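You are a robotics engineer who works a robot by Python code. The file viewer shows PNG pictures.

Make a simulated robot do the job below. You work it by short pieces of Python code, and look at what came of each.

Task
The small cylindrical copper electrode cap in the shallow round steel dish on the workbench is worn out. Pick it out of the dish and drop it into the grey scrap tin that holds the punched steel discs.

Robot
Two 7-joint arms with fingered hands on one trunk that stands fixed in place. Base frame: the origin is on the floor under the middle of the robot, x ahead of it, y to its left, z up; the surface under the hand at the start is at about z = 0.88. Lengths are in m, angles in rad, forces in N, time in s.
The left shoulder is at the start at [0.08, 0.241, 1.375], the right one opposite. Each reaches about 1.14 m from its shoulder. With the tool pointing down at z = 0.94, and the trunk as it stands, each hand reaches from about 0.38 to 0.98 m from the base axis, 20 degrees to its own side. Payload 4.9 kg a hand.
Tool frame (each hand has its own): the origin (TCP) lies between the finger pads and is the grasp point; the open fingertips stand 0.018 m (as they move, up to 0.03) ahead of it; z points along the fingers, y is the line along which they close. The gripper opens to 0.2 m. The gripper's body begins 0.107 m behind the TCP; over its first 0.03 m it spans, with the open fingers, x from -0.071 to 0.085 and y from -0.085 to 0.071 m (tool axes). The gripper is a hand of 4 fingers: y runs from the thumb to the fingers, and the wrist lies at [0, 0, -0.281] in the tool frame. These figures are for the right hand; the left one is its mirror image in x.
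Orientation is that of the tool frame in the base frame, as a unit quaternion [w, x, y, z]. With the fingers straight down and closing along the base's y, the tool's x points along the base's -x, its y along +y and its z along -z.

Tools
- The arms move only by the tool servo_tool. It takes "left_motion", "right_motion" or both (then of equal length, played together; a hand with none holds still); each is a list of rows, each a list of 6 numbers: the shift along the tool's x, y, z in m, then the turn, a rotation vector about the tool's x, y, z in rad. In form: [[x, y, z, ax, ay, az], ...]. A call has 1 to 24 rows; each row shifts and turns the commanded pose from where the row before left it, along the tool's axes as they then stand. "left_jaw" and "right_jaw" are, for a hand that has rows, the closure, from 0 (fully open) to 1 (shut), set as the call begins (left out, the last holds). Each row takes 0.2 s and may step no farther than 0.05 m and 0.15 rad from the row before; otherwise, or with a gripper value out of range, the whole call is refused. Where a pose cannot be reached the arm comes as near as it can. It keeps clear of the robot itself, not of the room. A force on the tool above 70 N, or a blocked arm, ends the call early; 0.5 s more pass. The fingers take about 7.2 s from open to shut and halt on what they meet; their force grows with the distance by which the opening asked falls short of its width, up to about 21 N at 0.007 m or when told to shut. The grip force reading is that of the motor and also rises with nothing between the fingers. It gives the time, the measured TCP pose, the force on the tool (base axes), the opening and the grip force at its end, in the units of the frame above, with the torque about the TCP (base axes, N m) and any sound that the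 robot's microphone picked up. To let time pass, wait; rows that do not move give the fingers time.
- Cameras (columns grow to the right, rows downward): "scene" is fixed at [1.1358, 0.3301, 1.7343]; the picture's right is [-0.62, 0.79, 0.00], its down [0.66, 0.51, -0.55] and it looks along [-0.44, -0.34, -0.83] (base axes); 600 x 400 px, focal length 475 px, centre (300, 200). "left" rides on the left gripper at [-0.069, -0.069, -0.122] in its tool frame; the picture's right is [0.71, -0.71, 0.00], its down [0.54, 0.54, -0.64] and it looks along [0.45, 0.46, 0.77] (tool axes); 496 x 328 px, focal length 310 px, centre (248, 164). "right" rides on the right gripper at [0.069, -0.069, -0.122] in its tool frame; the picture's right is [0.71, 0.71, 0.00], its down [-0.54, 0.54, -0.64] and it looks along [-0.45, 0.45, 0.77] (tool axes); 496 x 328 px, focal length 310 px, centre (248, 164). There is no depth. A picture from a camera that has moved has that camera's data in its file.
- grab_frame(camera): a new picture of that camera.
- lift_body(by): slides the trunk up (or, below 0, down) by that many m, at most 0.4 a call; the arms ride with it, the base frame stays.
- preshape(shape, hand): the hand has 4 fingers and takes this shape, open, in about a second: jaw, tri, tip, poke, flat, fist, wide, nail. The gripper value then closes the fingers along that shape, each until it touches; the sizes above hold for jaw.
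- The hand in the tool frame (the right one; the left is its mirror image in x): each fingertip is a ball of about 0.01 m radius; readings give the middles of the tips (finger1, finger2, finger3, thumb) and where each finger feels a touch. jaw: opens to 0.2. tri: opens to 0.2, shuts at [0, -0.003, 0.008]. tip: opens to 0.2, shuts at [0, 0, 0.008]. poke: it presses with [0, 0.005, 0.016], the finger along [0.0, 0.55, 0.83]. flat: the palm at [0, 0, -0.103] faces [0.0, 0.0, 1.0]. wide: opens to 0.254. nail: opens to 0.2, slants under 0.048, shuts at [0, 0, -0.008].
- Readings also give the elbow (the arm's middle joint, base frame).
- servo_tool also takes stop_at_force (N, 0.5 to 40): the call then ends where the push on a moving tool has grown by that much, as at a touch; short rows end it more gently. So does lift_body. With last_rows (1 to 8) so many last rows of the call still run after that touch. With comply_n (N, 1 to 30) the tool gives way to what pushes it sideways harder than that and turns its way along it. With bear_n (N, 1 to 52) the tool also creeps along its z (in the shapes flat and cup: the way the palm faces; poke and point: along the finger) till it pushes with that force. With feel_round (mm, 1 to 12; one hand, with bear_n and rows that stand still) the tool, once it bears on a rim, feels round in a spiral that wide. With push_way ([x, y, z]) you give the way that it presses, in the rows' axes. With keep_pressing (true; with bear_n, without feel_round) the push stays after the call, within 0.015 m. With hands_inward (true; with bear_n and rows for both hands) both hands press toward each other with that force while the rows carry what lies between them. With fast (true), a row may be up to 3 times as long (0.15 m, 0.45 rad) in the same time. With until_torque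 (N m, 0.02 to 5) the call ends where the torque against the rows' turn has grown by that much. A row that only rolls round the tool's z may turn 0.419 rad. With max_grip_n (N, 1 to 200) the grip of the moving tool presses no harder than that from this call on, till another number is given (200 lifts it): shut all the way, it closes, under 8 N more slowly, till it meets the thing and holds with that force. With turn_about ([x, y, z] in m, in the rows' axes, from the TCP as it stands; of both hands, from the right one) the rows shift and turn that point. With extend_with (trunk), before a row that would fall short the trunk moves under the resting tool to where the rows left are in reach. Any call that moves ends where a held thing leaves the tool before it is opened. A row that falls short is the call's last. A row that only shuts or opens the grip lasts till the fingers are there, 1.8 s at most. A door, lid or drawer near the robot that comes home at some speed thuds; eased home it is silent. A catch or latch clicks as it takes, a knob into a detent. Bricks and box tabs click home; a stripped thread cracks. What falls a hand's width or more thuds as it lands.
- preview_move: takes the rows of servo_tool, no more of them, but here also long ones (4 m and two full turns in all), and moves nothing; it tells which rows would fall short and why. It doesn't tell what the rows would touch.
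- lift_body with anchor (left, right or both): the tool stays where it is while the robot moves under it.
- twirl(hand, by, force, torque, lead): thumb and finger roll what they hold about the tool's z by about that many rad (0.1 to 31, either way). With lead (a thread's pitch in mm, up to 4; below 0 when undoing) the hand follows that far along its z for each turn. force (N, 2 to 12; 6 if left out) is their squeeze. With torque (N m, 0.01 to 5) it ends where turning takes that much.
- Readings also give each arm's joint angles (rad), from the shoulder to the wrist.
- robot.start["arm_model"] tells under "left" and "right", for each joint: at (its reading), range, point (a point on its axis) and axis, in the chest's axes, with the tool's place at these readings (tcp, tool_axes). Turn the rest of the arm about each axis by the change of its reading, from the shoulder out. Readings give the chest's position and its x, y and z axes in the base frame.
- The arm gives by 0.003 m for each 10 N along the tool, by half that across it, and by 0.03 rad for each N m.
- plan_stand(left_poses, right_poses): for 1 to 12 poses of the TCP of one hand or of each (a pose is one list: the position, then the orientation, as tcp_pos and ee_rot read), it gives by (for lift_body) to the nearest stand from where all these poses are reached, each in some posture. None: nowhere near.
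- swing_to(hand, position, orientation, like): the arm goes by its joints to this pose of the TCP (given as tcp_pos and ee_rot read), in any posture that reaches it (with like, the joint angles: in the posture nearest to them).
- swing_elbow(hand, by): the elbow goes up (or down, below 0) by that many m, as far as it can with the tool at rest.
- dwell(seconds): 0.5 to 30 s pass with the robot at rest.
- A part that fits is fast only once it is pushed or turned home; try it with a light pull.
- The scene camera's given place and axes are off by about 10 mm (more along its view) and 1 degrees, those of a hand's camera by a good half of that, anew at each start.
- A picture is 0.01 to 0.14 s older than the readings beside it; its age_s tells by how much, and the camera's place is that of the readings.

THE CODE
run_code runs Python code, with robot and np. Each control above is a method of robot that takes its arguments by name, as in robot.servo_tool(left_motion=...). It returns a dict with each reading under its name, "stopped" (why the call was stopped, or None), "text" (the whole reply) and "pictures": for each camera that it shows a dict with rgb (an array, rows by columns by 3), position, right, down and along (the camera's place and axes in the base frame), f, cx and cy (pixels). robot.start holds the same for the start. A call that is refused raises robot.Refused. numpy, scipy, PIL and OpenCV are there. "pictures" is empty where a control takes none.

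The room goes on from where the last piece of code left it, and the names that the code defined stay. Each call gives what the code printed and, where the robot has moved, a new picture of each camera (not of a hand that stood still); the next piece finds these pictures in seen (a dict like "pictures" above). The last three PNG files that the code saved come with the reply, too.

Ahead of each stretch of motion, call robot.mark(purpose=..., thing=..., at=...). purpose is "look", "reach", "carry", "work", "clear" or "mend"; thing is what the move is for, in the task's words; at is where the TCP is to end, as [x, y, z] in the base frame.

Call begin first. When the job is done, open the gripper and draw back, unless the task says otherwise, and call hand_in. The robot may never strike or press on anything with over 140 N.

Request:
begin()

```text
The code runs in /workdir/runs/start0.
time: 0.0
left_tcp_pos: [0.7167, 0.385, 1.2183]
left_ee_rot: [-0.001, 0.0, 1.0, 0.0]
left_contact_force: [0.3, -0.4, -0.1]
left_wrist_torque: [0.0, -0.01, -0.04]
left_width: 0.2
left_finger_force: 0.0
left_shape: jaw
left_fingertips: [[-0.1094, -0.0001, 0.008], [0.0005, 0.1104, 0.0075], [0.1102, 0.0, 0.0077], [-0.0001, -0.1093, 0.0078]]
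left_joint angles: [-0.464, 1.429, 1.126, 1.607, -1.428, -2.016, 0.492]
left_elbow: [0.4939, 0.0765, 1.3287]
right_tcp_pos: [0.7289, -0.2101, 1.2206]
right_ee_rot: [0.0, 0.0, 1.0, 0.0]
right_contact_force: [0.5, 0.3, 0.0]
right_wrist_torque: [0.0, -0.05, 0.0]
right_width: 0.1999
right_finger_force: 0.1
right_shape: jaw
right_fingertips: [[0.1087, 0.0, 0.0078], [-0.0005, 0.1085, 0.0077], [-0.1087, -0.0006, 0.0083], [0.0002, -0.1094, 0.0078]]
right_joint angles: [0.646, 1.435, -1.126, 1.616, 1.438, -2.016, -0.661]
right_elbow: [0.4569, -0.4821, 1.3318]
trunk travel left (down, up): [-0.393, 0.447]
chest position: [0.0086, -0.0011, 1.3752]
chest axes: [[1.0, -0.0002, -0.0057], [0.0002, 1.0, 0.0008], [0.0057, -0.0008, 1.0]]
at 0 s; pictures: scene, right, left
```

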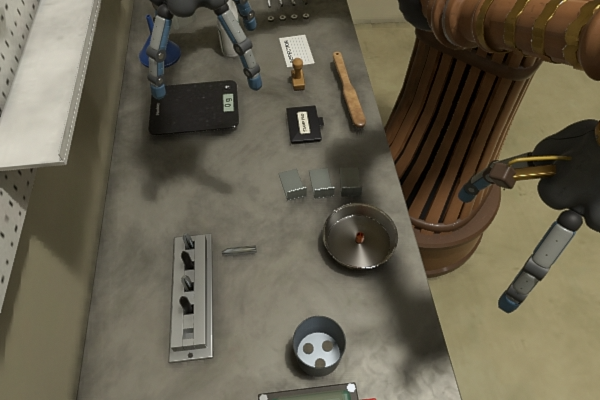

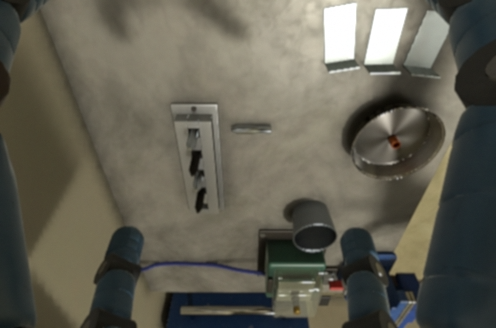

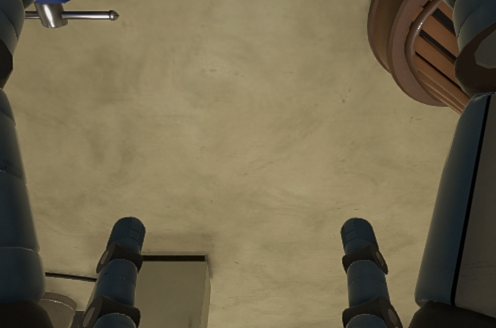

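```python
from PIL import Image
P=robot.start['pictures']
for k,p in P.items():
    print(k,{a:b for a,b in p.items() if a!='rgb'})
def crop(p,x0,y0,x1,y1,s,name):
    im=Image.fromarray(np.asarray(p['rgb']).astype(np.uint8)).crop((x0,y0,x1,y1)).resize(((x1-x0)*s,(y1-y0)*s),Image.BICUBIC); im.save(name)
crop(P['scene'],310,190,410,290,9,'a.png')
crop(P['right'],340,90,460,190,8,'b.png')
crop(P['scene'],270,295,370,395,9,'c.png')
print(robot.start.keys())
print(robot.start['arm_model'])
```

```text
scene {'position': array([1.1358, 0.3301, 1.7343]), 'right': array([-0.6171,  0.7868,  0.    ]), 'down': array([ 0.6552,  0.5139, -0.5537]), 'along': array([-0.4356, -0.3417, -0.8327]), 'f': 474.8, 'cx': 300.0, 'cy': 200.0, 'age_s': 0.035}
right {'position': array([ 0.6602, -0.2789,  1.3433]), 'right': array([-7.071e-01,  7.071e-01,  1.000e-04]), 'down': array([0.5421, 0.542 , 0.6422]), 'along': array([ 0.4541,  0.4541, -0.7666]), 'f': 310.5, 'cx': 248.0, 'cy': 164.0, 'age_s': 0.034}
left {'position': array([0.7846, 0.3155, 1.3422]), 'right': array([-7.085e-01, -7.057e-01,  3.000e-04]), 'down': array([-0.5405,  0.5429,  0.6428]), 'along': array([-0.4537,  0.4553, -0.766 ]), 'f': 310.5, 'cx': 248.0, 'cy': 164.0, 'age_s': 0.044}
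dict_keys(['stopped', 'text', 'time', 'left_tcp_pos', 'left_ee_rot', 'left_contact_force', 'left_wrist_torque', 'left_width', 'left_finger_force', 'left_shape', 'left_fingertips', 'left_joint angles', 'left_elbow', 'right_tcp_pos', 'right_ee_rot', 'right_contact_force', 'right_wrist_torque', 'right_width', 'right_finger_force', 'right_shape', 'right_fingertips', 'right_joint angles', 'right_elbow', 'trunk travel left (down, up)', 'chest position', 'chest axes', 'pictures', 'arm_model'])
{'left': {'at': [-0.46478, 1.42977, 1.12504, 1.60815, -1.4275, -2.01533, 0.49253], 'range': [[-1.8675, 1.8675], [-1.15192, 2.16421], [-2.56563, 2.56563], [0.03491, 2.56563], [-2.86234, 2.86234], [-2.00713, 2.00713], [-3.00197, 3.00197]], 'point': [[0.0716, 0.2422, 0.1107], [0.0722, 0.2421, 0.0004], [0.1911, 0.1826, -0.0178], [0.4873, 0.0759, -0.0423], [0.5805, 0.1639, 0.01], [0.6991, 0.3873, 0.1317], [0.6999, 0.3872, 0.0617]], 'axis': [[-0.0057, 0.0008, 1.0], [-0.4481, -0.894, -0.0018], [-0.8859, 0.4438, 0.1351], [-0.0849, -0.4415, 0.8932], [-0.4228, -0.7958, -0.4335], [0.8809, -0.4732, 0.0097], [-0.0104, 0.0011, 0.9999]], 'slides': [False, False, False, False, False, False, False], 'tcp': [0.702, 0.3869, -0.149], 'tool_axes': [[-0.9999, 0.0003, -0.0104], [0.0003, 1.0, -0.0011], [0.0104, -0.0011, -0.9999]]}, 'right': {'at': [0.6456, 1.43484, -1.12591, 1.6167, 1.43745, -2.01516, -0.66148], 'range': [[-1.8675, 1.8675], [-1.15192, 2.16421], [-2.56563, 2.56563], [0.03491, 2.56563], [-2.86234, 2.86234], [-2.00713, 2.00713], [-3.00197, 3.00197]], 'point': [[0.0716, -0.2397, 0.1111], [0.0722, -0.2398, 0.0008], [0.1785, -0.3198, -0.0167], [0.4508, -0.478, -0.0398], [0.5573, -0.4072, 0.013], [0.7118, -0.2071, 0.135], [0.7125, -0.2072, 0.065]], 'axis': [[0.0057, -0.0008, -1.0], [-0.6017, -0.7987, -0.0027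], [0.7921, -0.5963, -0.1305], [-0.1663, -0.4165, 0.8938], [0.5503, 0.7129, 0.4346], [0.7889, -0.6145, 0.0092], [0.0105, -0.0014, -0.9999]], 'slides': [False, False, False, False, False, False, False], 'tcp': [0.7147, -0.2075, -0.1457], 'tool_axes': [[-0.9999, 0.0003, -0.0105], [0.0003, 1.0, -0.0014], [0.0105, -0.0014, -0.9999]]}}
at 0 s; pictures: a.png, b.png, c.png
```

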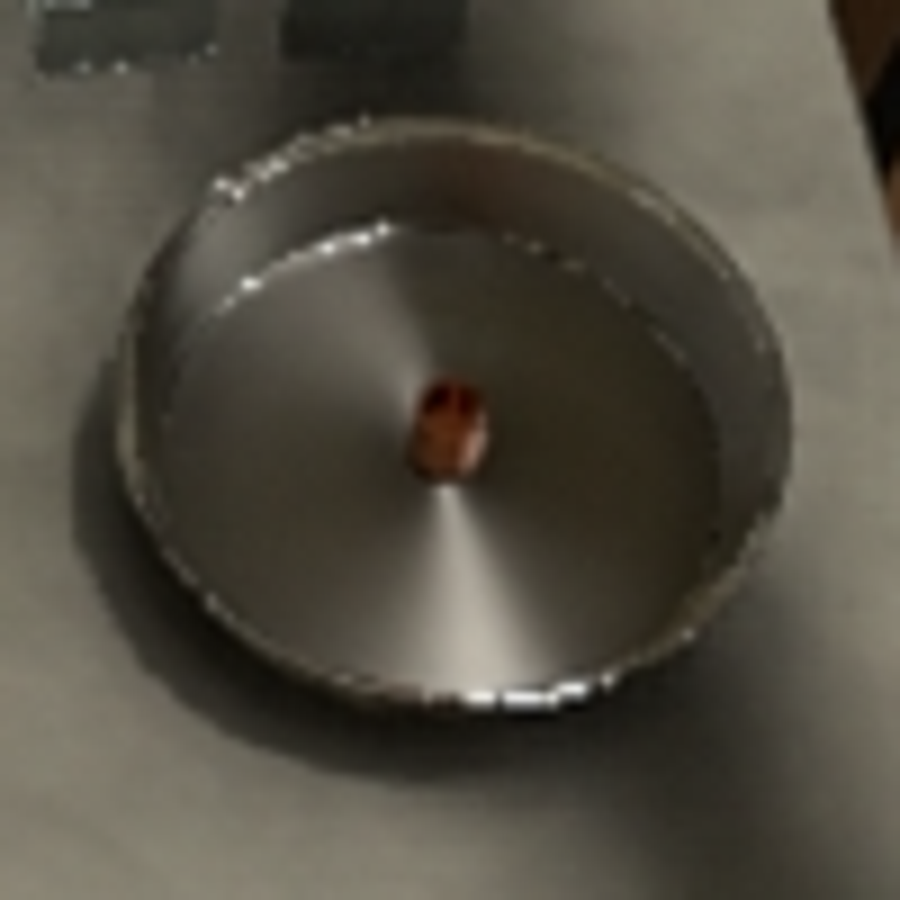

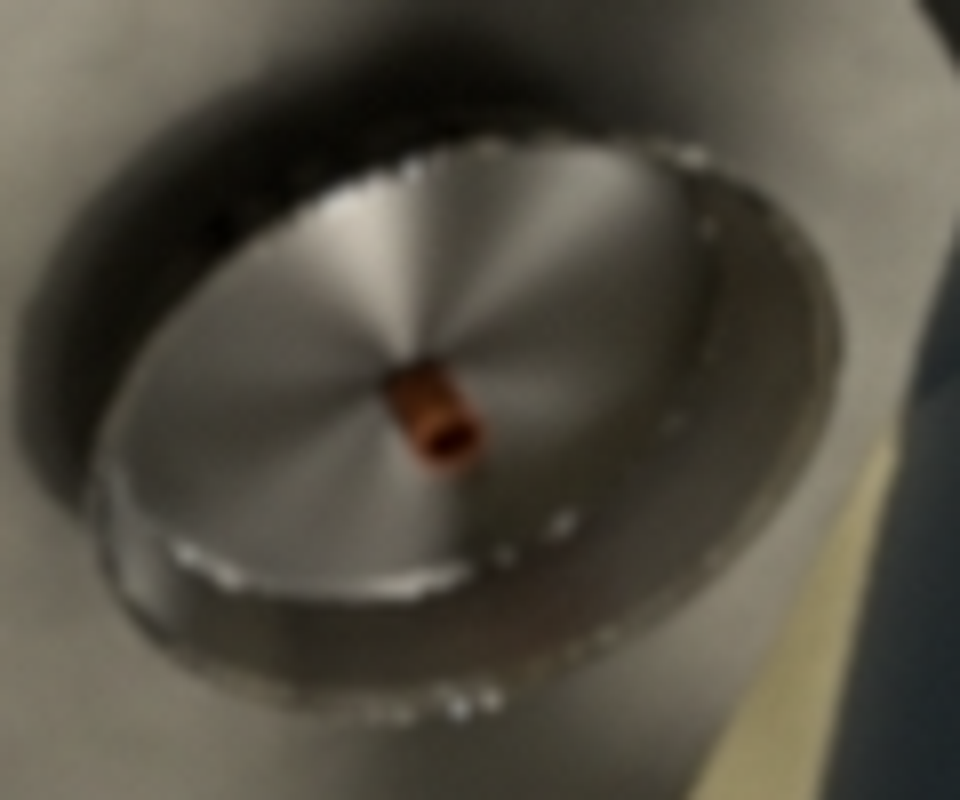

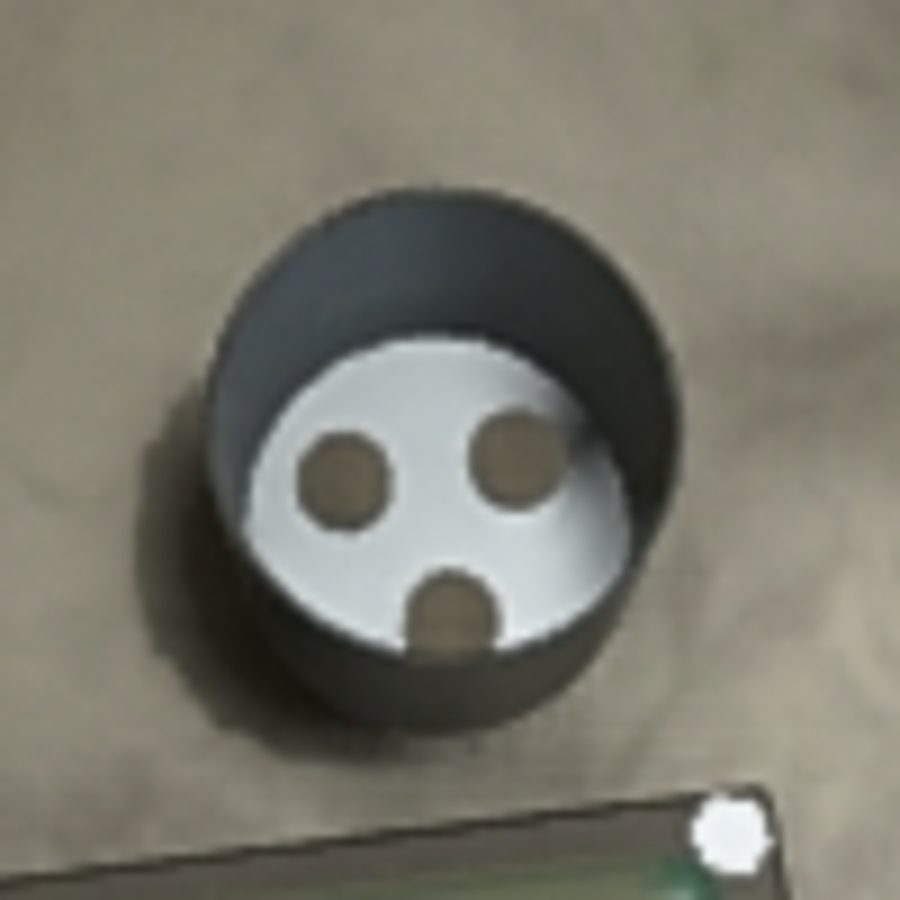

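```python
def ray(p,u,v):
    d=p['along']+p['right']*(u-p['cx'])/p['f']+p['down']*(v-p['cy'])/p['f']
    return np.array(p['position']),d/np.linalg.norm(d)
def onz(p,u,v,z):
    o,d=ray(p,u,v); return o+d*(z-o[2])/d[2]
def tri(obs):
    A=np.zeros((3,3));b=np.zeros(3);R=[]
    for p,u,v in obs:
        o,d=ray(p,u,v);M=np.eye(3)-np.outer(d,d);A+=M;b+=M@o;R.append((o,M))
    x=np.linalg.solve(A,b)
    return x,[np.linalg.norm(M@(x-o)) for o,M in R]
def proj(p,X):
    d=np.array(X)-p['position'];z=d@p['along']
    return p['cx']+p['f']*(d@p['right'])/z,p['cy']+p['f']*(d@p['down'])/z
np.set_printoptions(precision=4,suppress=True)
S,R_=P['scene'],P['right']
print('cap top',tri([(S,310+452/9,190+402/9),(R_,340+450/8,90+440/8)]))
print('dish centre floor',tri([(S,310+443/9,190+455/9),(R_,340+413/8,90+378/8)]))
print('tin rim',tri([(S,270+445/9,295+425/9),(R_,314,236)]))
print('pin ends',tri([(S,223,251.5),(R_,232,128)]),tri([(S,256,249),(R_,271,128)]))
print('plate corner',tri([(S,175,236),(R_,171,104)]),tri([(S,212,234),(R_,218,104)]))
for z in(0.88,0.9,0.92):
    print(z,onz(S,310+452/9,190+402/9,z),onz(R_,340+450/8,90+440/8,z))
    print(' dish rim',[onz(S,310+a/9,190+b/9,z) for a,b in[(120,420),(795,420),(430,120),(490,705)]])
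for z in (0.93,0.95):
    print(' tin rim',[onz(S,270+a/9,295+b/9,z) for a,b in[(207,425),(685,425),(445,187),(445,663)]])
crop(P['right'],270,180,360,270,10,'a.png')
crop(P['right'],0,0,496,328,3,'b.png')
crop(P['scene'],0,0,600,400,2,'c.png')
```

```text
cap top (array([0.7007, 0.1347, 0.9085]), [np.float64(0.005631819603524255), np.float64(0.0056318196035241705)])
dish centre floor (array([0.7005, 0.1352, 0.8847]), [np.float64(0.00562068195259824), np.float64(0.005620681952598315)])
tin rim (array([0.9331, 0.2018, 0.9419]), [np.float64(0.008657450430118702), np.float64(0.008657450430118509)])
pin ends (array([ 0.8893, -0.0751,  0.8762]), [np.float64(0.010771599222262116), np.float64(0.010771599222262151)]) (array([ 0.8424, -0.0253,  0.8736]), [np.float64(0.009162276692506969), np.float64(0.009162276692507144)])
plate corner (array([ 0.9244, -0.1797,  0.8779]), [np.float64(0.012411653180609683), np.float64(0.012411653180609635)]) (array([ 0.8723, -0.1233,  0.8726]), [np.float64(0.010995398809915433), np.float64(0.010995398809915574)])
0.88 [0.6798 0.1301 0.88  ] [0.7081 0.1572 0.88  ]
 dish rim [array([0.7305, 0.0731, 0.88  ]), array([0.6354, 0.1944, 0.88  ]), array([0.619 , 0.0826, 0.88  ]), array([0.7378, 0.1794, 0.88  ])]
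0.9 [0.6905 0.1348 0.9   ] [0.706  0.1384 0.9   ]
 dish rim [array([0.74  , 0.0791, 0.9   ]), array([0.6471, 0.1976, 0.9   ]), array([0.6311, 0.0884, 0.9   ]), array([0.7471, 0.1829, 0.9   ])]
0.92 [0.7012 0.1395 0.92  ] [0.704  0.1196 0.92  ]
 dish rim [array([0.7495, 0.0851, 0.92  ]), array([0.6588, 0.2008, 0.92  ]), array([0.6432, 0.0942, 0.92  ]), array([0.7564, 0.1865, 0.92  ])]
 tin rim [array([0.9503, 0.1695, 0.93  ]), array([0.8947, 0.2404, 0.93  ]), array([0.8855, 0.177 , 0.93  ]), array([0.9576, 0.2309, 0.93  ])]
 tin rim [array([0.955 , 0.1735, 0.95  ]), array([0.9007, 0.2426, 0.95  ]), array([0.8918, 0.1808, 0.95  ]), array([0.962 , 0.2334, 0.95  ])]
at 0 s; pictures: a.png, b.png, c.png
```

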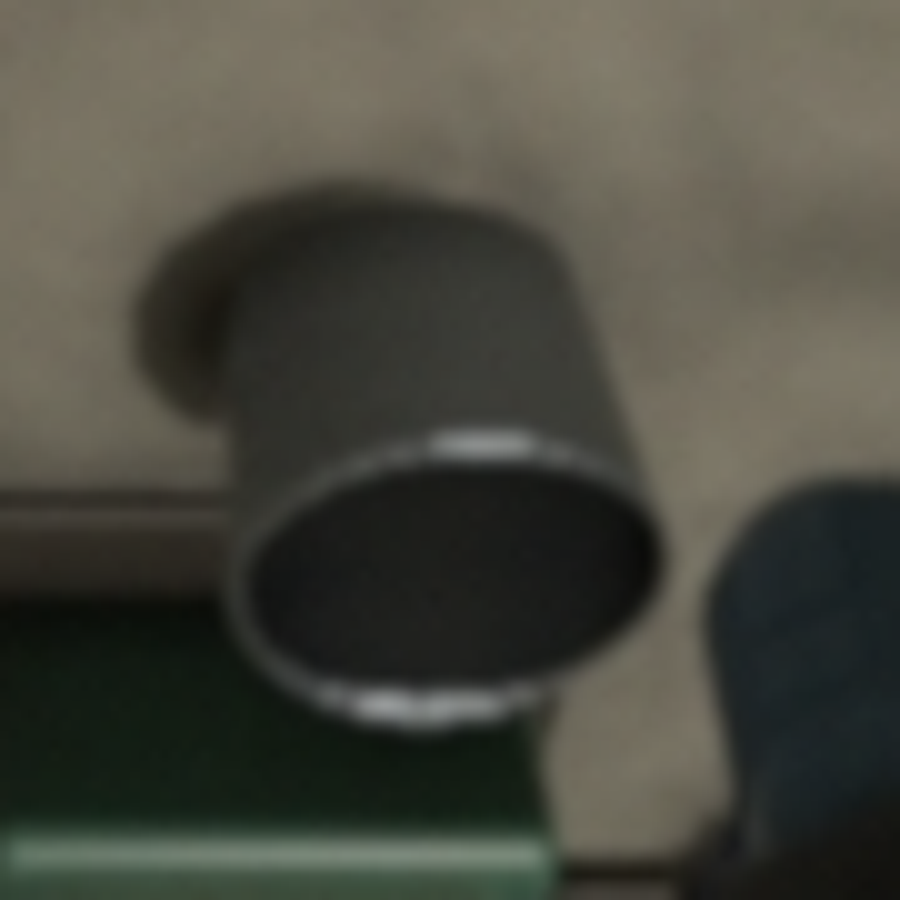

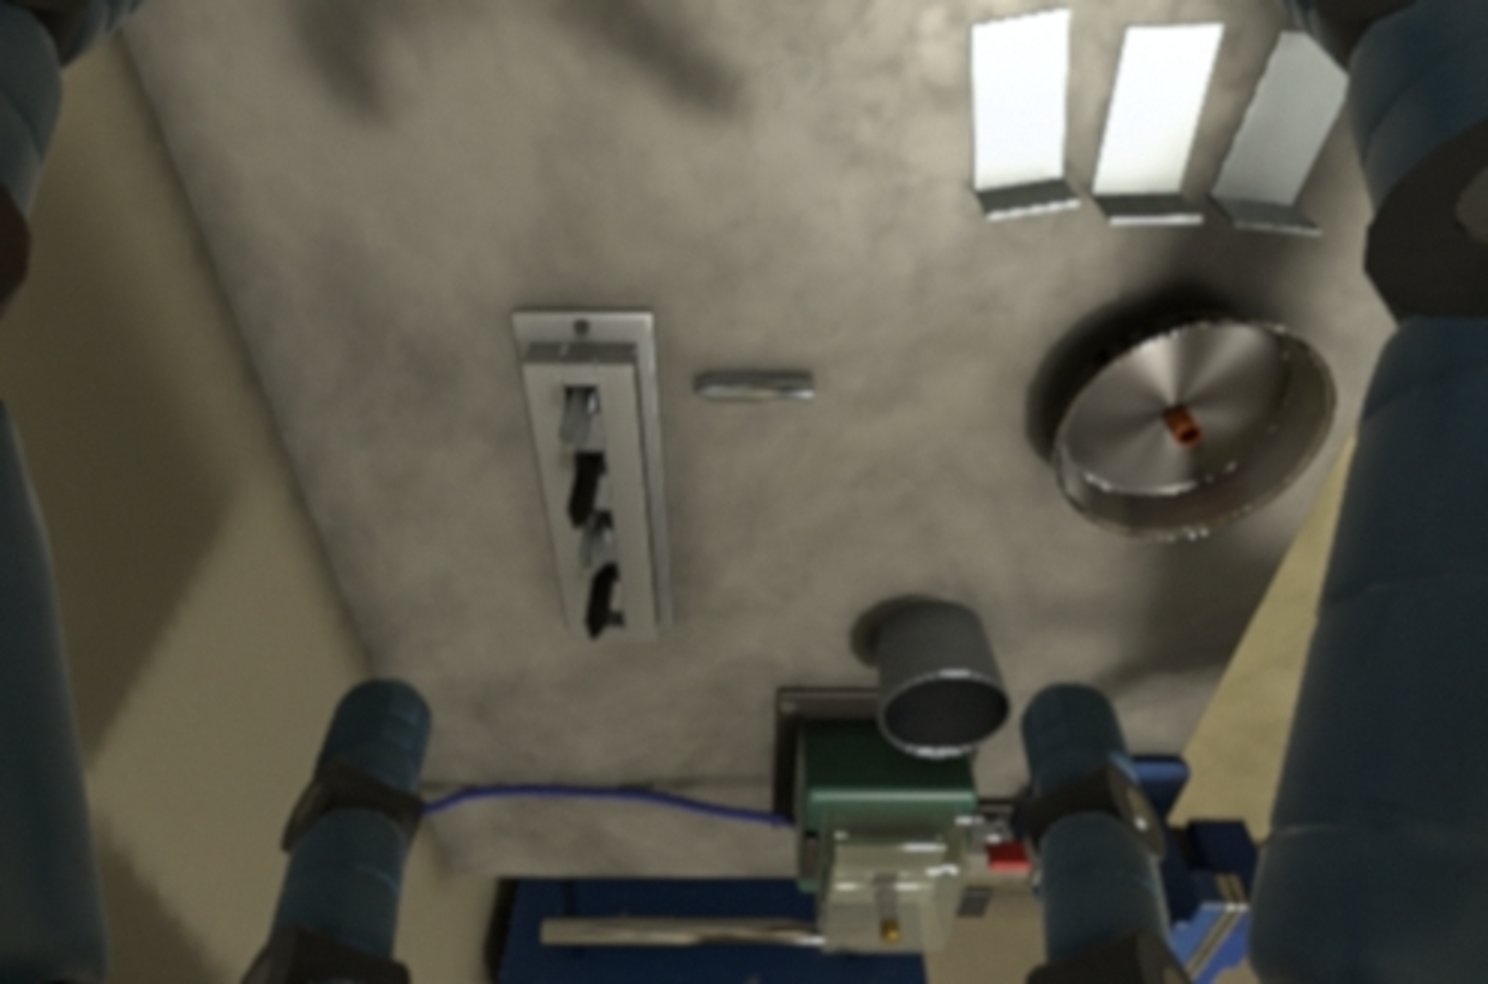

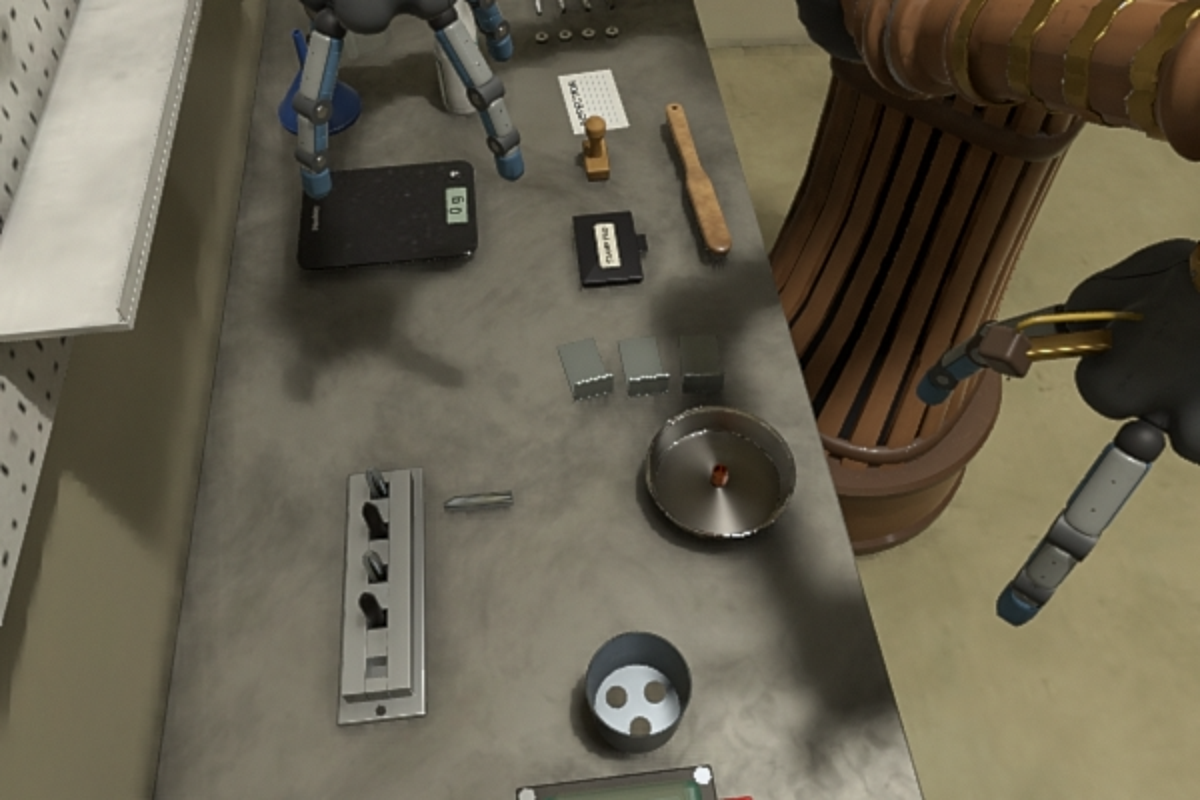

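```python
from scipy.spatial.transform import Rotation as Rot
def Rm(q): return Rot.from_quat([q[1],q[2],q[3],q[0]]).as_matrix()
R0=Rm([0,0,1,0])
def rows_line(p0,p1,n,R=R0,ease=True):
    t=np.linspace(0,1,n+1); s=(3*t**2-2*t**3) if ease else t
    d=R.T@(np.array(p1)-np.array(p0))
    return [list(map(float,d*k))+[0,0,0] for k in np.diff(s)]
p0=np.array(robot.start['left_tcp_pos'])
way=[p0,[0.70,0.135,0.99],[0.70,0.135,0.905],[0.70,0.135,1.0],[0.93,0.205,1.0],[0.93,0.205,0.945]]
rows=[rows_line(a,b,1)[0] for a,b in zip(way[:-1],way[1:])]
print(robot.preview_move(left_motion=rows)['text'])
print('machine plate',onz(S,259,394,0.89),onz(S,356,383,0.89),onz(R_,259,230,0.885))
for z in (0.89,0.92,0.95,0.98,1.02):
    print(z,onz(R_,267,241,z),onz(R_,268,264,z),onz(R_,325,264,z),onz(R_,296,310,z))
```

```text
every row is in reach
left fingertips at the last pose, as now bent (base frame): [[1.038, 0.206, 0.938], [0.928, 0.316, 0.938], [0.818, 0.206, 0.938], [0.928, 0.096, 0.938]]
machine plate [1.0444 0.1709 0.89  ] [0.9293 0.2891 0.89  ] [1.0561 0.1534 0.885 ]
0.89 [1.0672 0.1926 0.89  ] [1.1324 0.2671 0.89  ] [1.0273 0.3722 0.89  ] [1.2453 0.5194 0.89  ]
0.92 [1.0402 0.1614 0.92  ] [1.1012 0.2309 0.92  ] [1.003  0.3291 0.92  ] [1.2066 0.4666 0.92  ]
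0.95 [1.0133 0.1302 0.95  ] [1.0699 0.1948 0.95  ] [0.9787 0.286  0.95  ] [1.1678 0.4138 0.95  ]
0.98 [0.9864 0.099  0.98  ] [1.0387 0.1587 0.98  ] [0.9544 0.2429 0.98  ] [1.1291 0.3609 0.98  ]
1.02 [0.9505 0.0574 1.02  ] [0.997  0.1105 1.02  ] [0.922  0.1855 1.02  ] [1.0775 0.2905 1.02  ]
at 0 s; pictures: scene
```

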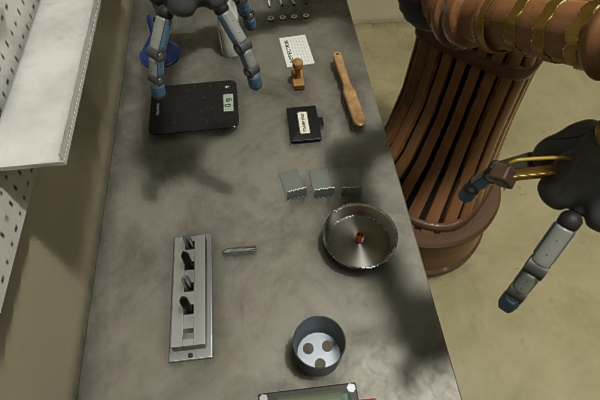

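```python
tgt=[0.70,0.135,0.975]
robot.mark(purpose="reach",thing="copper electrode cap",at=tgt)
r=robot.servo_tool(left_motion=rows_line(p0,tgt,20,Rm(robot.start['left_ee_rot'])),left_jaw=0.76)
print(r['text'])
```

```text
time: 5.0
left_tcp_pos: [0.6991, 0.1333, 0.9752]
left_ee_rot: [-0.001, 0.0, 1.0, 0.001]
left_contact_force: [0.1, -0.6, 0.7]
left_wrist_torque: [0.0, -0.04, 0.03]
left_width: 0.048
left_finger_force: 0.0
left_shape: jaw
left_fingertips: [[-0.0332, 0.0001, 0.0078], [0.0002, 0.033, 0.0084], [0.0337, 0.0004, 0.0085], [0.0, -0.0329, 0.0083]]
left_joint angles: [-0.991, 1.358, 1.621, 1.691, -1.351, -1.545, 0.862]
left_elbow: [0.3519, -0.0977, 1.2787]
right_tcp_pos: [0.7292, -0.2104, 1.2203]
right_ee_rot: [-0.001, 0.0, 1.0, 0.001]
right_contact_force: [0.5, -1.2, -0.1]
right_wrist_torque: [-0.03, 0.03, -0.03]
right_width: 0.1999
right_finger_force: 0.1
right_shape: jaw
right_fingertips: [[0.1087, 0.0, 0.0078], [-0.0005, 0.1085, 0.0077], [-0.1087, -0.0006, 0.0083], [0.0002, -0.1094, 0.0078]]
right_joint angles: [0.642, 1.435, -1.126, 1.613, 1.438, -2.016, -0.661]
right_elbow: [0.4623, -0.4779, 1.332]
left joints allow a turn about the tool's z of: [4.014, -2.094]
trunk travel left (down, up): [-0.393, 0.447]
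chest position: [0.0073, -0.0033, 1.3744]
chest axes: [[1.0, 0.0, -0.0053], [0.0, 1.0, 0.0018], [0.0053, -0.0018, 1.0]]
at 5 s; pictures: scene, left
```

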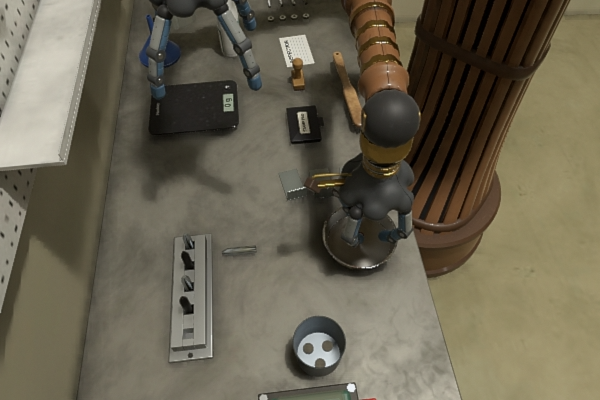

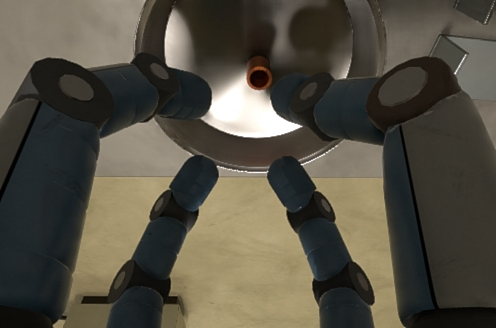

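```python
L1=seen['left'];S1=seen['scene']
print({a:b for a,b in L1.items() if a!='rgb'})
crop(L1,220,35,300,115,11,'a.png')
import cv2
def overlay(p,pts,box,s,name,rad=None):
    x0,y0,x1,y1=box
    im=np.array(Image.fromarray(np.asarray(p['rgb']).astype(np.uint8)).crop(box).resize(((x1-x0)*s,(y1-y0)*s),Image.BICUBIC))
    for X in pts:
        u,v=proj(p,X);c=(int((u-x0)*s),int((v-y0)*s))
        cv2.circle(im,c,2,(0,255,0),-1)
        if rad: cv2.circle(im,c,int(s*rad*p['f']/((np.array(X)-p['position'])@p['along'])),(255,0,0),1)
    Image.fromarray(im).save(name)
def tips(r): return [np.array(r['left_tcp_pos'])+Rm(r['left_ee_rot'])@np.array(t) for t in r['left_fingertips']]
overlay(L1,tips(r),(110,0,410,220),4,'b.png',0.01)
overlay(S1,tips(r),(300,150,430,280),7,'c.png',0.01)
```

```text
{'position': array([0.7692, 0.0656, 1.0971]), 'right': array([-0.7068, -0.7074, -0.0006]), 'down': array([-0.5409,  0.5399,  0.645 ]), 'along': array([-0.4559,  0.4562, -0.7643]), 'f': 310.5, 'cx': 248.0, 'cy': 164.0, 'age_s': 0.042}
at 5 s; pictures: a.png, b.png, c.png
```

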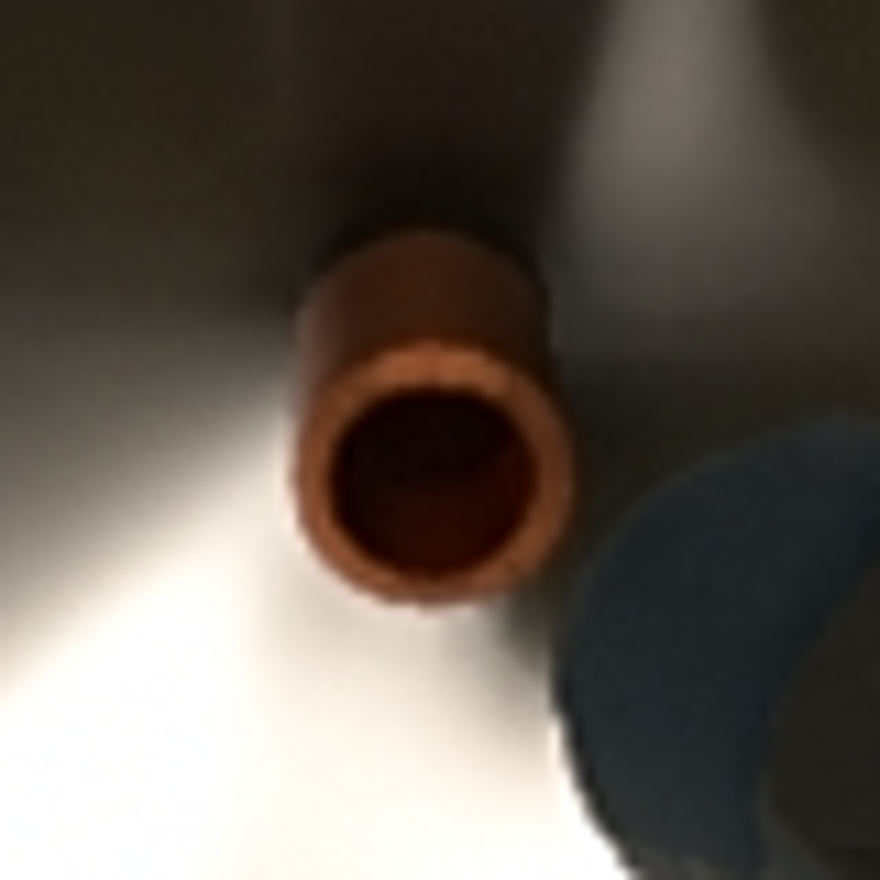

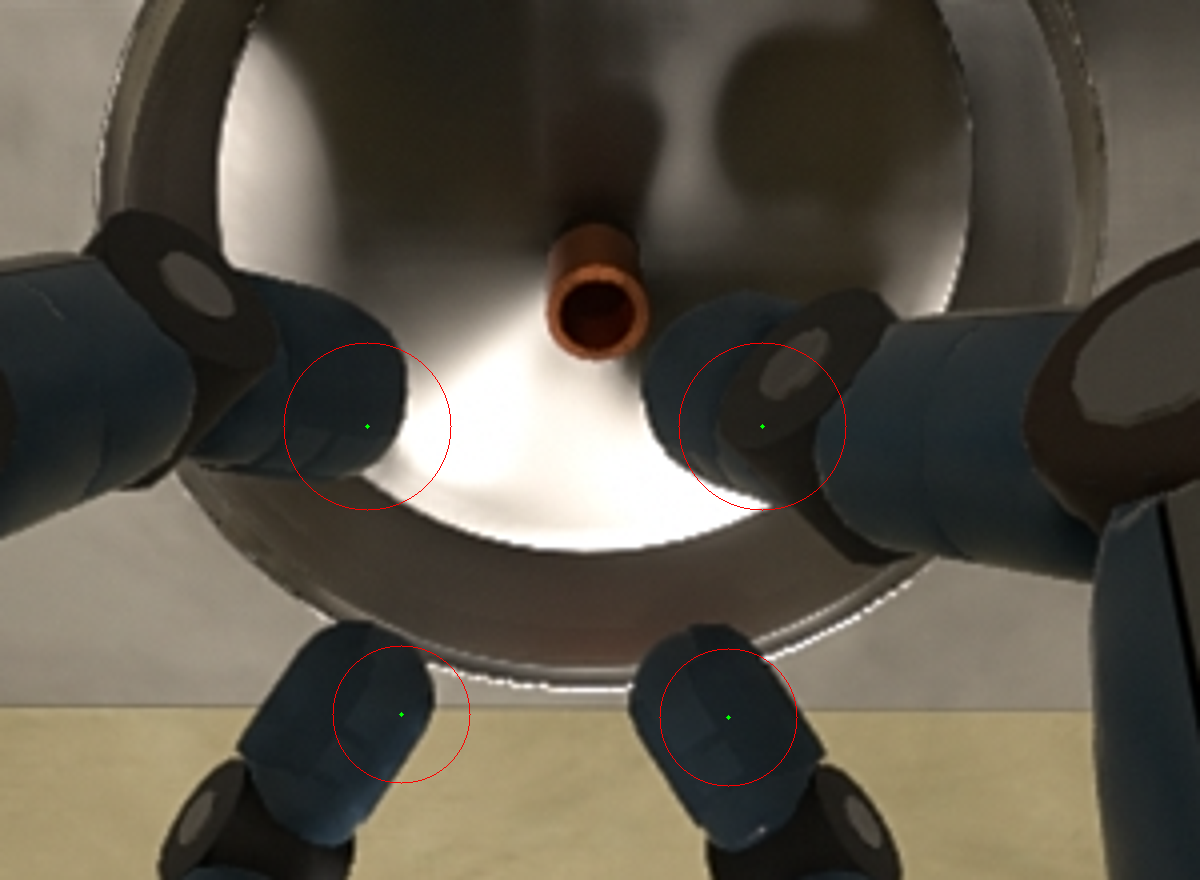

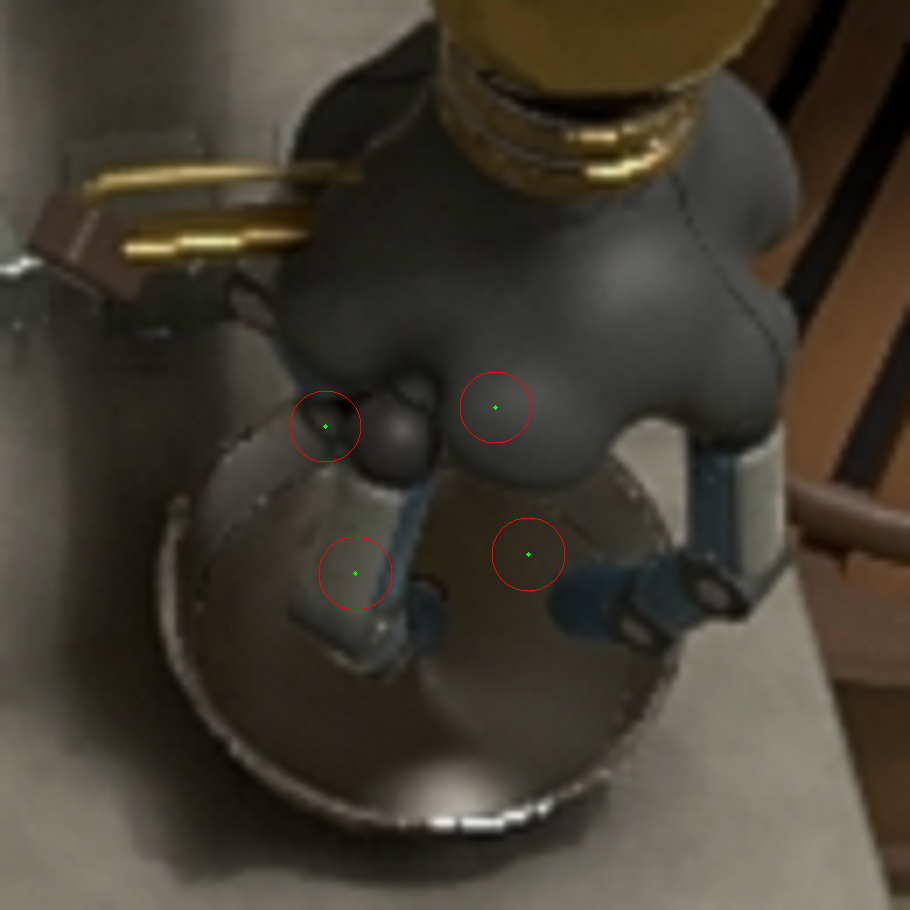

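```python
def cropg(p,box,s,g=0.6):
    a=(255*(np.asarray(p['rgb'])/255.)**g).astype(np.uint8)
    return Image.fromarray(a).crop(box).resize(((box[2]-box[0])*s,(box[3]-box[1])*s),Image.BICUBIC)
cropg(L1,(155,55,335,215),6).save('a.png')
L0=P['left']
im=Image.new('RGB',(1200,1200))
im.paste(cropg(L0,(100,205,160,265),10),(0,0));im.paste(cropg(L0,(330,205,390,265),10),(600,0))
im.paste(cropg(R_,(100,215,160,275),10),(0,600));im.paste(cropg(R_,(330,215,390,275),10),(600,600));im.save('b.png')
im=Image.new('RGB',(1200,800))
for i,(p,b) in enumerate([(S,(140,70,180,110)),(S,(235,60,275,100)),(S,(448,175,488,215)),(S,(488,280,528,320)),(S1,(340,215,380,255)),(S1,(370,215,410,255))]):
    im.paste(cropg(p,b,10),(400*(i%3),400*(i//3)))
im.save('c.png')
st=robot.start
rt=[np.array(st['right_tcp_pos'])+Rm(st['right_ee_rot'])@np.array(t) for t in st['right_fingertips']]
print([np.round(proj(S,x),1) for x in rt],[np.round(proj(S,x),1) for x in tips(st)])
print([np.round(proj(R_,x),1) for x in rt],[np.round(proj(L0,x),1) for x in tips(st)])
print([np.round(proj(L1,x),1) for x in tips(r)],[np.round(proj(S1,x),1) for x in tips(r)])
```

```text
[array([239.8,  16.1]), array([244.4,  75.2]), array([147. ,  83.2]), array([152. ,  22.4])] [array([501.2, 299.2]), array([628.5, 284.3]), array([571.1, 178.9]), array([460.8, 190.7])]
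[array([459.1, -23.2]), array([360. , 237.1]), array([134.9, 235.8]), array([ 35.4, -25.2])] [array([ 34.4, -25.8]), array([133.9, 236.9]), array([360.4, 236.2]), array([456.1, -26.4])]
[array([201.9, 106.7]), array([210.5, 178.7]), array([292.1, 179.5]), array([300.7, 106.5])] [array([350.8, 231.9]), array([375.5, 229.2]), array([370.8, 208.3]), array([346.4, 210.9])]
at 5 s; pictures: a.png, b.png, c.png
```

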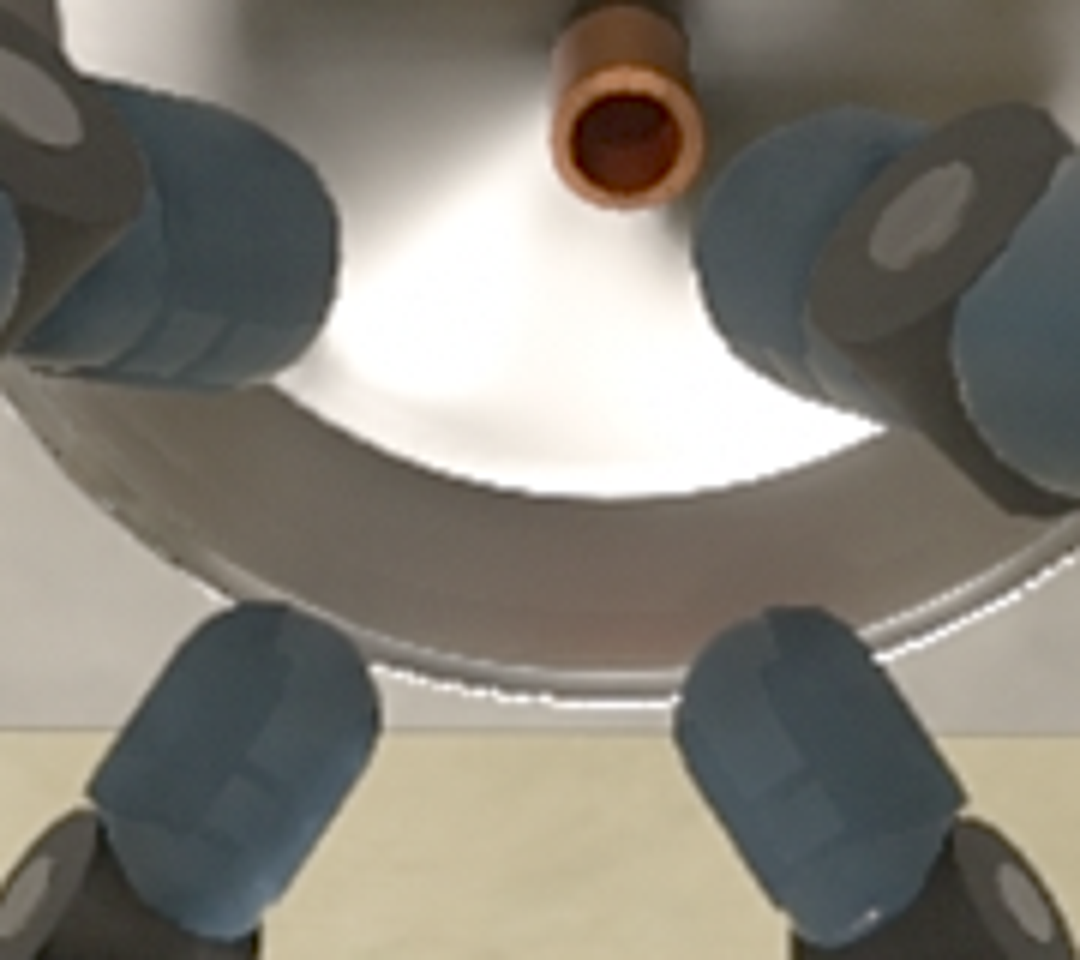

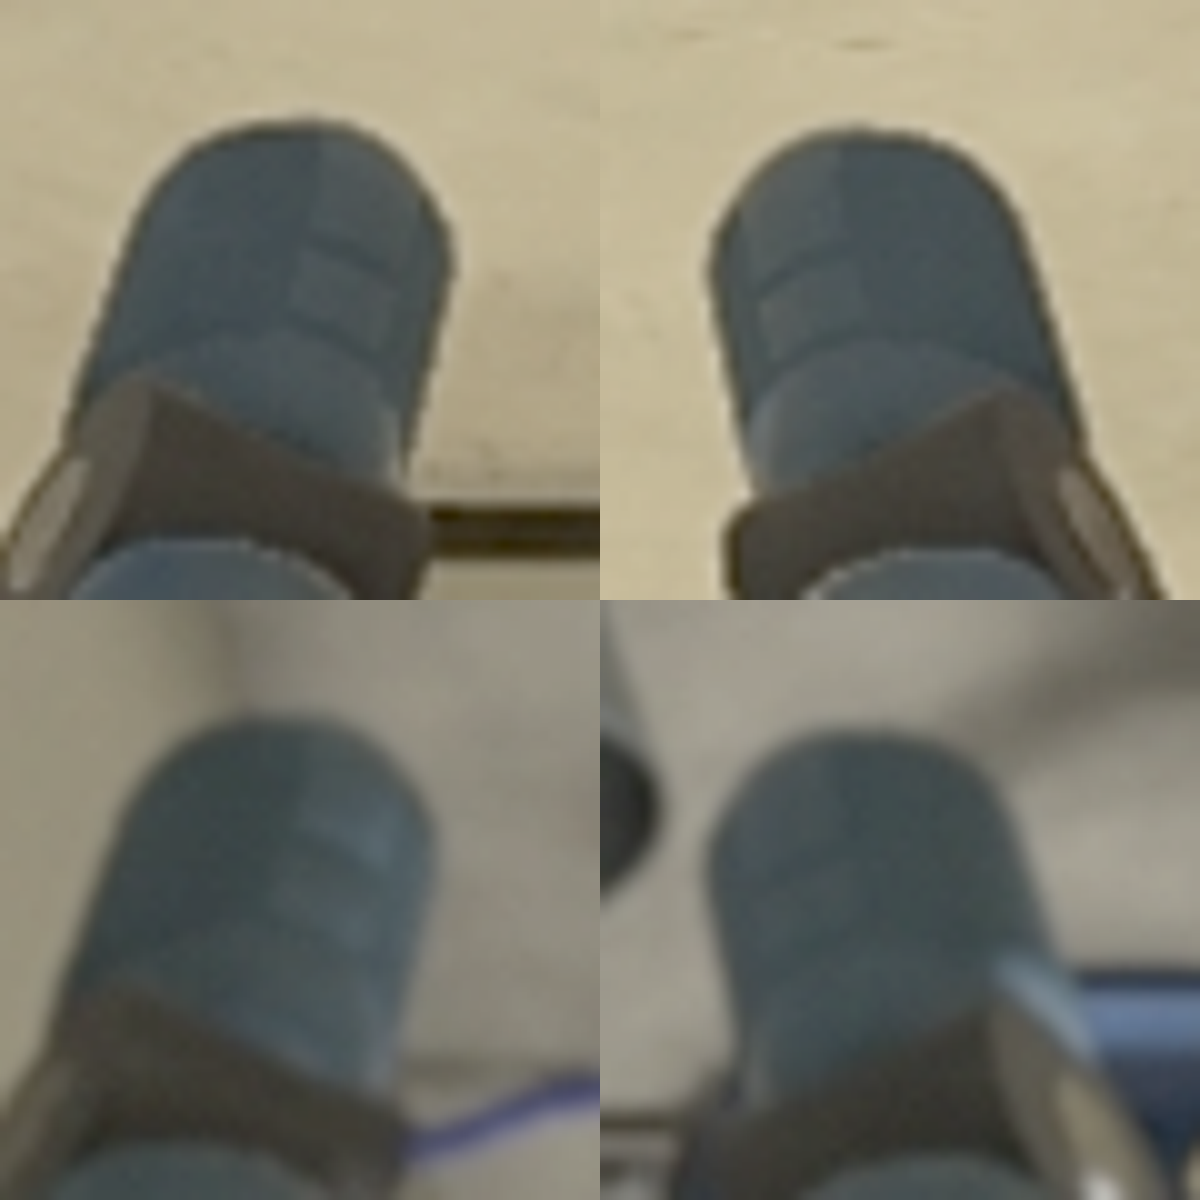

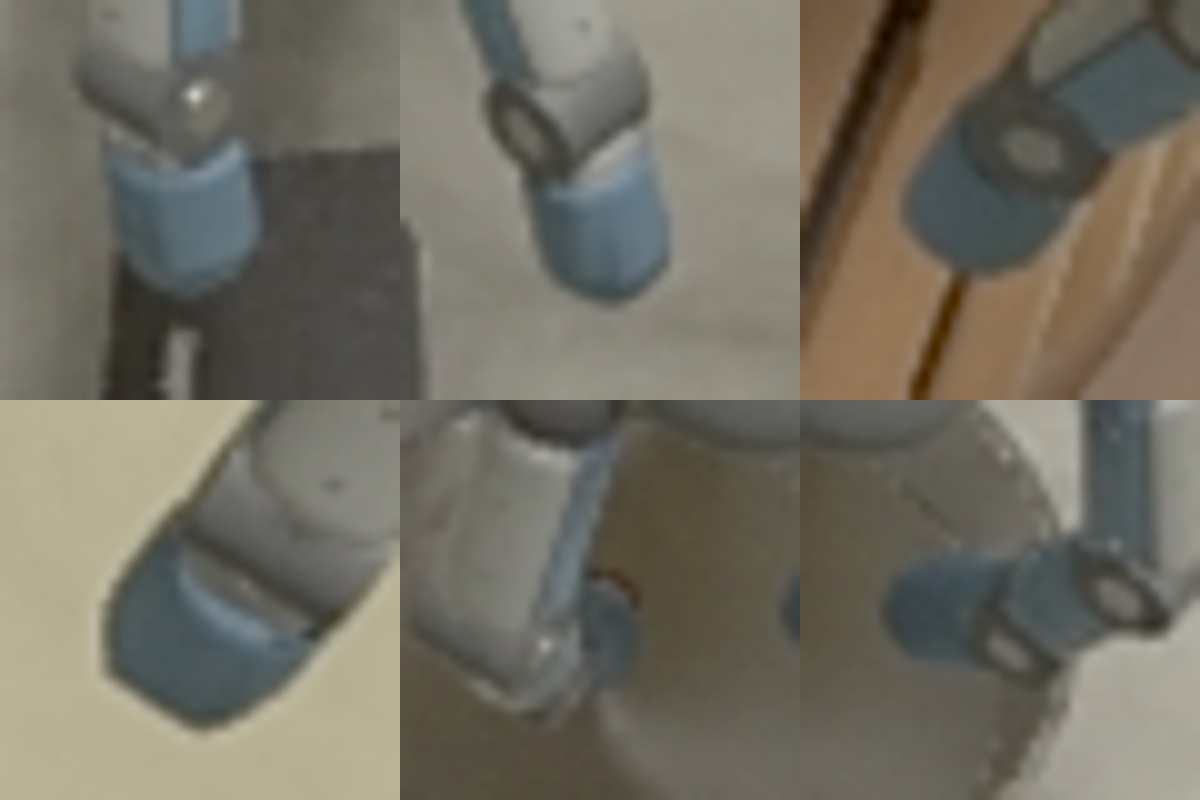

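```python
from scipy.optimize import least_squares
def corr(p,c):
    M=np.stack([p['right'],p['down'],p['along']],1);M2=M@Rot.from_rotvec(c[3:]).as_matrix()
    q=dict(p);q['position']=p['position']+M@c[:3];q['right'],q['down'],q['along']=M2.T;return q
r1=r;t1=tips(r1);t0=tips(st)
known=[(L1,2,t1[0],190,95.5,1.5),(L1,2,t1[1],200.3,173,1.2),(L1,2,t1[2],285.5,173.8,1.2),(L1,2,t1[3],292.7,96.7,1.5),
(L0,2,t0[1],129.2,232.5,1.2),(L0,2,t0[2],357.2,233.2,1.2),(R_,1,rt[2],127.6,241.6,1.2),(R_,1,rt[1],356.5,242.6,1.2),
(S,0,rt[2],158.7,92.5,1),(S,0,rt[1],255.3,83.5,1),(S,0,t0[3],466,194.7,1),(S,0,t0[0],508,303.3,1),(S1,0,t1[0],358.5,238.3,1),(S1,0,t1[1],383.8,236,1)]
unk={'captop':[(S,0,360.2,234.7),(R_,1,396.3,145),(L1,2,259.5,78.3)],
'capbase':[(S,0,359.5,240.2),(R_,1,392,138.2),(L1,2,258.4,66.8)],
'tinrim':[(S,0,319.5,342.2),(R_,1,314.5,237.5)],
'pin1':[(S,0,222.5,251.5),(R_,1,231.5,128)],'pin2':[(S,0,256,249),(R_,1,271.5,128.5)],
'pl1':[(S,0,174.5,237),(R_,1,171,104)],'pl2':[(S,0,211.5,234),(R_,1,218,104)]}
def fit(known,unk):
    names=list(unk)
    def res(x):
        C=x[:18].reshape(3,6);X=x[18:].reshape(-1,3);o=[]
        o+=list(C[0]/[.01,.01,.02,.017,.017,.017]);o+=list((C[1:]/[.005,.005,.008,.01,.01,.01]).ravel())
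        for p,i,Y,u,v,s in known: o+=list((np.array(proj(corr(p,C[i]),Y))-[u,v])/s)
        for n,Y in zip(names,X):
            for p,i,u,v in unk[n]: o+=list((np.array(proj(corr(p,C[i]),Y))-[u,v])/0.7)
        return np.array(o)
    x0=np.r_[np.zeros(18),np.concatenate([tri([(p,u,v) for p,i,u,v in unk[n]])[0] for n in names])]
    s=least_squares(res,x0);sd=np.sqrt(np.diag(np.linalg.inv(s.jac.T@s.jac)))
    C=s.x[:18].reshape(3,6);X=dict(zip(names,s.x[18:].reshape(-1,3)))
    print(C);print(np.round(s.fun,1))
    for n,e in zip(names,sd[18:].reshape(-1,3)):print(n,X[n],e)
    return C,X
C,X=fit(known,unk)
Lc=corr(L1,C[2]);Sc=corr(S,C[0]);Rc=corr(R_,C[1])
print('cap dia',25.5/310.5*((X['captop']-Lc['position'])@Lc['along']))
def circ(p,pts,z):
    Q=np.array([onz(p,u,v,z)[:2] for u,v in pts]);A=np.c_[2*Q,np.ones(len(Q))];s=np.linalg.lstsq(A,(Q**2).sum(1),rcond=None)[0]
    return np.r_[s[:2],np.sqrt(s[2]+s[:2]@s[:2])]
for z in (0.91,0.915,0.92,0.925):
    print(z,circ(Lc,[(110+a/4,b/4) for a,b in[(100,180),(590,690),(1105,200),(150,10),(1050,10),(300,598),(900,590)]],z),circ(Sc,[(310+a/9,190+b/9) for a,b in[(120,420),(795,420),(430,120),(490,705)]],z),circ(Rc,[(340+a/8,90+b/8) for a,b in[(95,500),(842,350),(560,135),(380,715)]],z))
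print('floor',circ(Lc,[(110+a/4,b/4) for a,b in[(218,180),(590,550),(970,150),(260,10),(940,10)]],X['capbase'][2]))
print('tin',circ(Sc,[(270+a/9,295+b/9) for a,b in[(207,425),(685,425),(445,187),(445,663)]],X['tinrim'][2]))
```

```text
[[-0.0031  0.0043 -0.0116  0.0179 -0.0135  0.0009]
 [ 0.0024 -0.0033  0.0027 -0.0012  0.0039 -0.0035]
 [ 0.0064  0.0037  0.0039  0.0005 -0.0123  0.0005]]
[-0.3  0.4 -0.6  1.1 -0.8  0.1  0.5 -0.7  0.3 -0.1  0.4 -0.4  1.3  0.7
  0.5  0.1 -1.2  0.1  0.5  1.2  1.5 -0.4  0.  -0.4 -0.4  0.1 -2.1  0.1
  0.1 -0.7  0.6 -0.5 -0.2  0.2  0.1 -0.6 -1.6  0.2  1.3  1.3  0.2 -0.5
 -0.1 -0.6 -0.9 -0.9 -0.6  0.6 -0.   0.1  0.1  0.2 -0.2  0.1  0.7  0.1
 -0.  -0.2 -0.2  0.1  0.3 -0.   0.  -0.  -0.   0.   0.5 -0.1 -0.4  0.
  0.6  0.  -0.4  0.1  0.6 -0.  -0.5  0.1]
captop [0.6995 0.1196 0.9185] [0.0011 0.0009 0.0028]
capbase [0.6991 0.1206 0.8982] [0.0011 0.001  0.003 ]
tinrim [0.9298 0.1919 0.9483] [0.0013 0.0013 0.0033]
pin1 [ 0.8872 -0.0862  0.8881] [0.0014 0.0014 0.0032]
pin2 [ 0.8397 -0.0364  0.8868] [0.0014 0.0014 0.0032]
pl1 [ 0.9238 -0.188   0.8881] [0.0016 0.0017 0.0034]
pl2 [ 0.8703 -0.1334  0.8862] [0.0015 0.0015 0.0033]
cap dia 0.015515270720645189
0.91 [0.6949 0.1244 0.0777] [0.6925 0.1177 0.0759] [0.7007 0.1317 0.077 ]
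0.915 [0.6967 0.1228 0.0756] [0.6952 0.119  0.0754] [0.7002 0.1269 0.0761]
0.92 [0.6985 0.1212 0.0735] [0.6979 0.1203 0.075 ] [0.6997 0.1222 0.0752]
0.925 [0.7002 0.1196 0.0714] [0.7007 0.1216 0.0745] [0.6992 0.1174 0.0743]
floor [0.7016 0.1183 0.0604]
tin [0.9285 0.1913 0.0448]
at 5 s; pictures: none, as the robot has not moved
```

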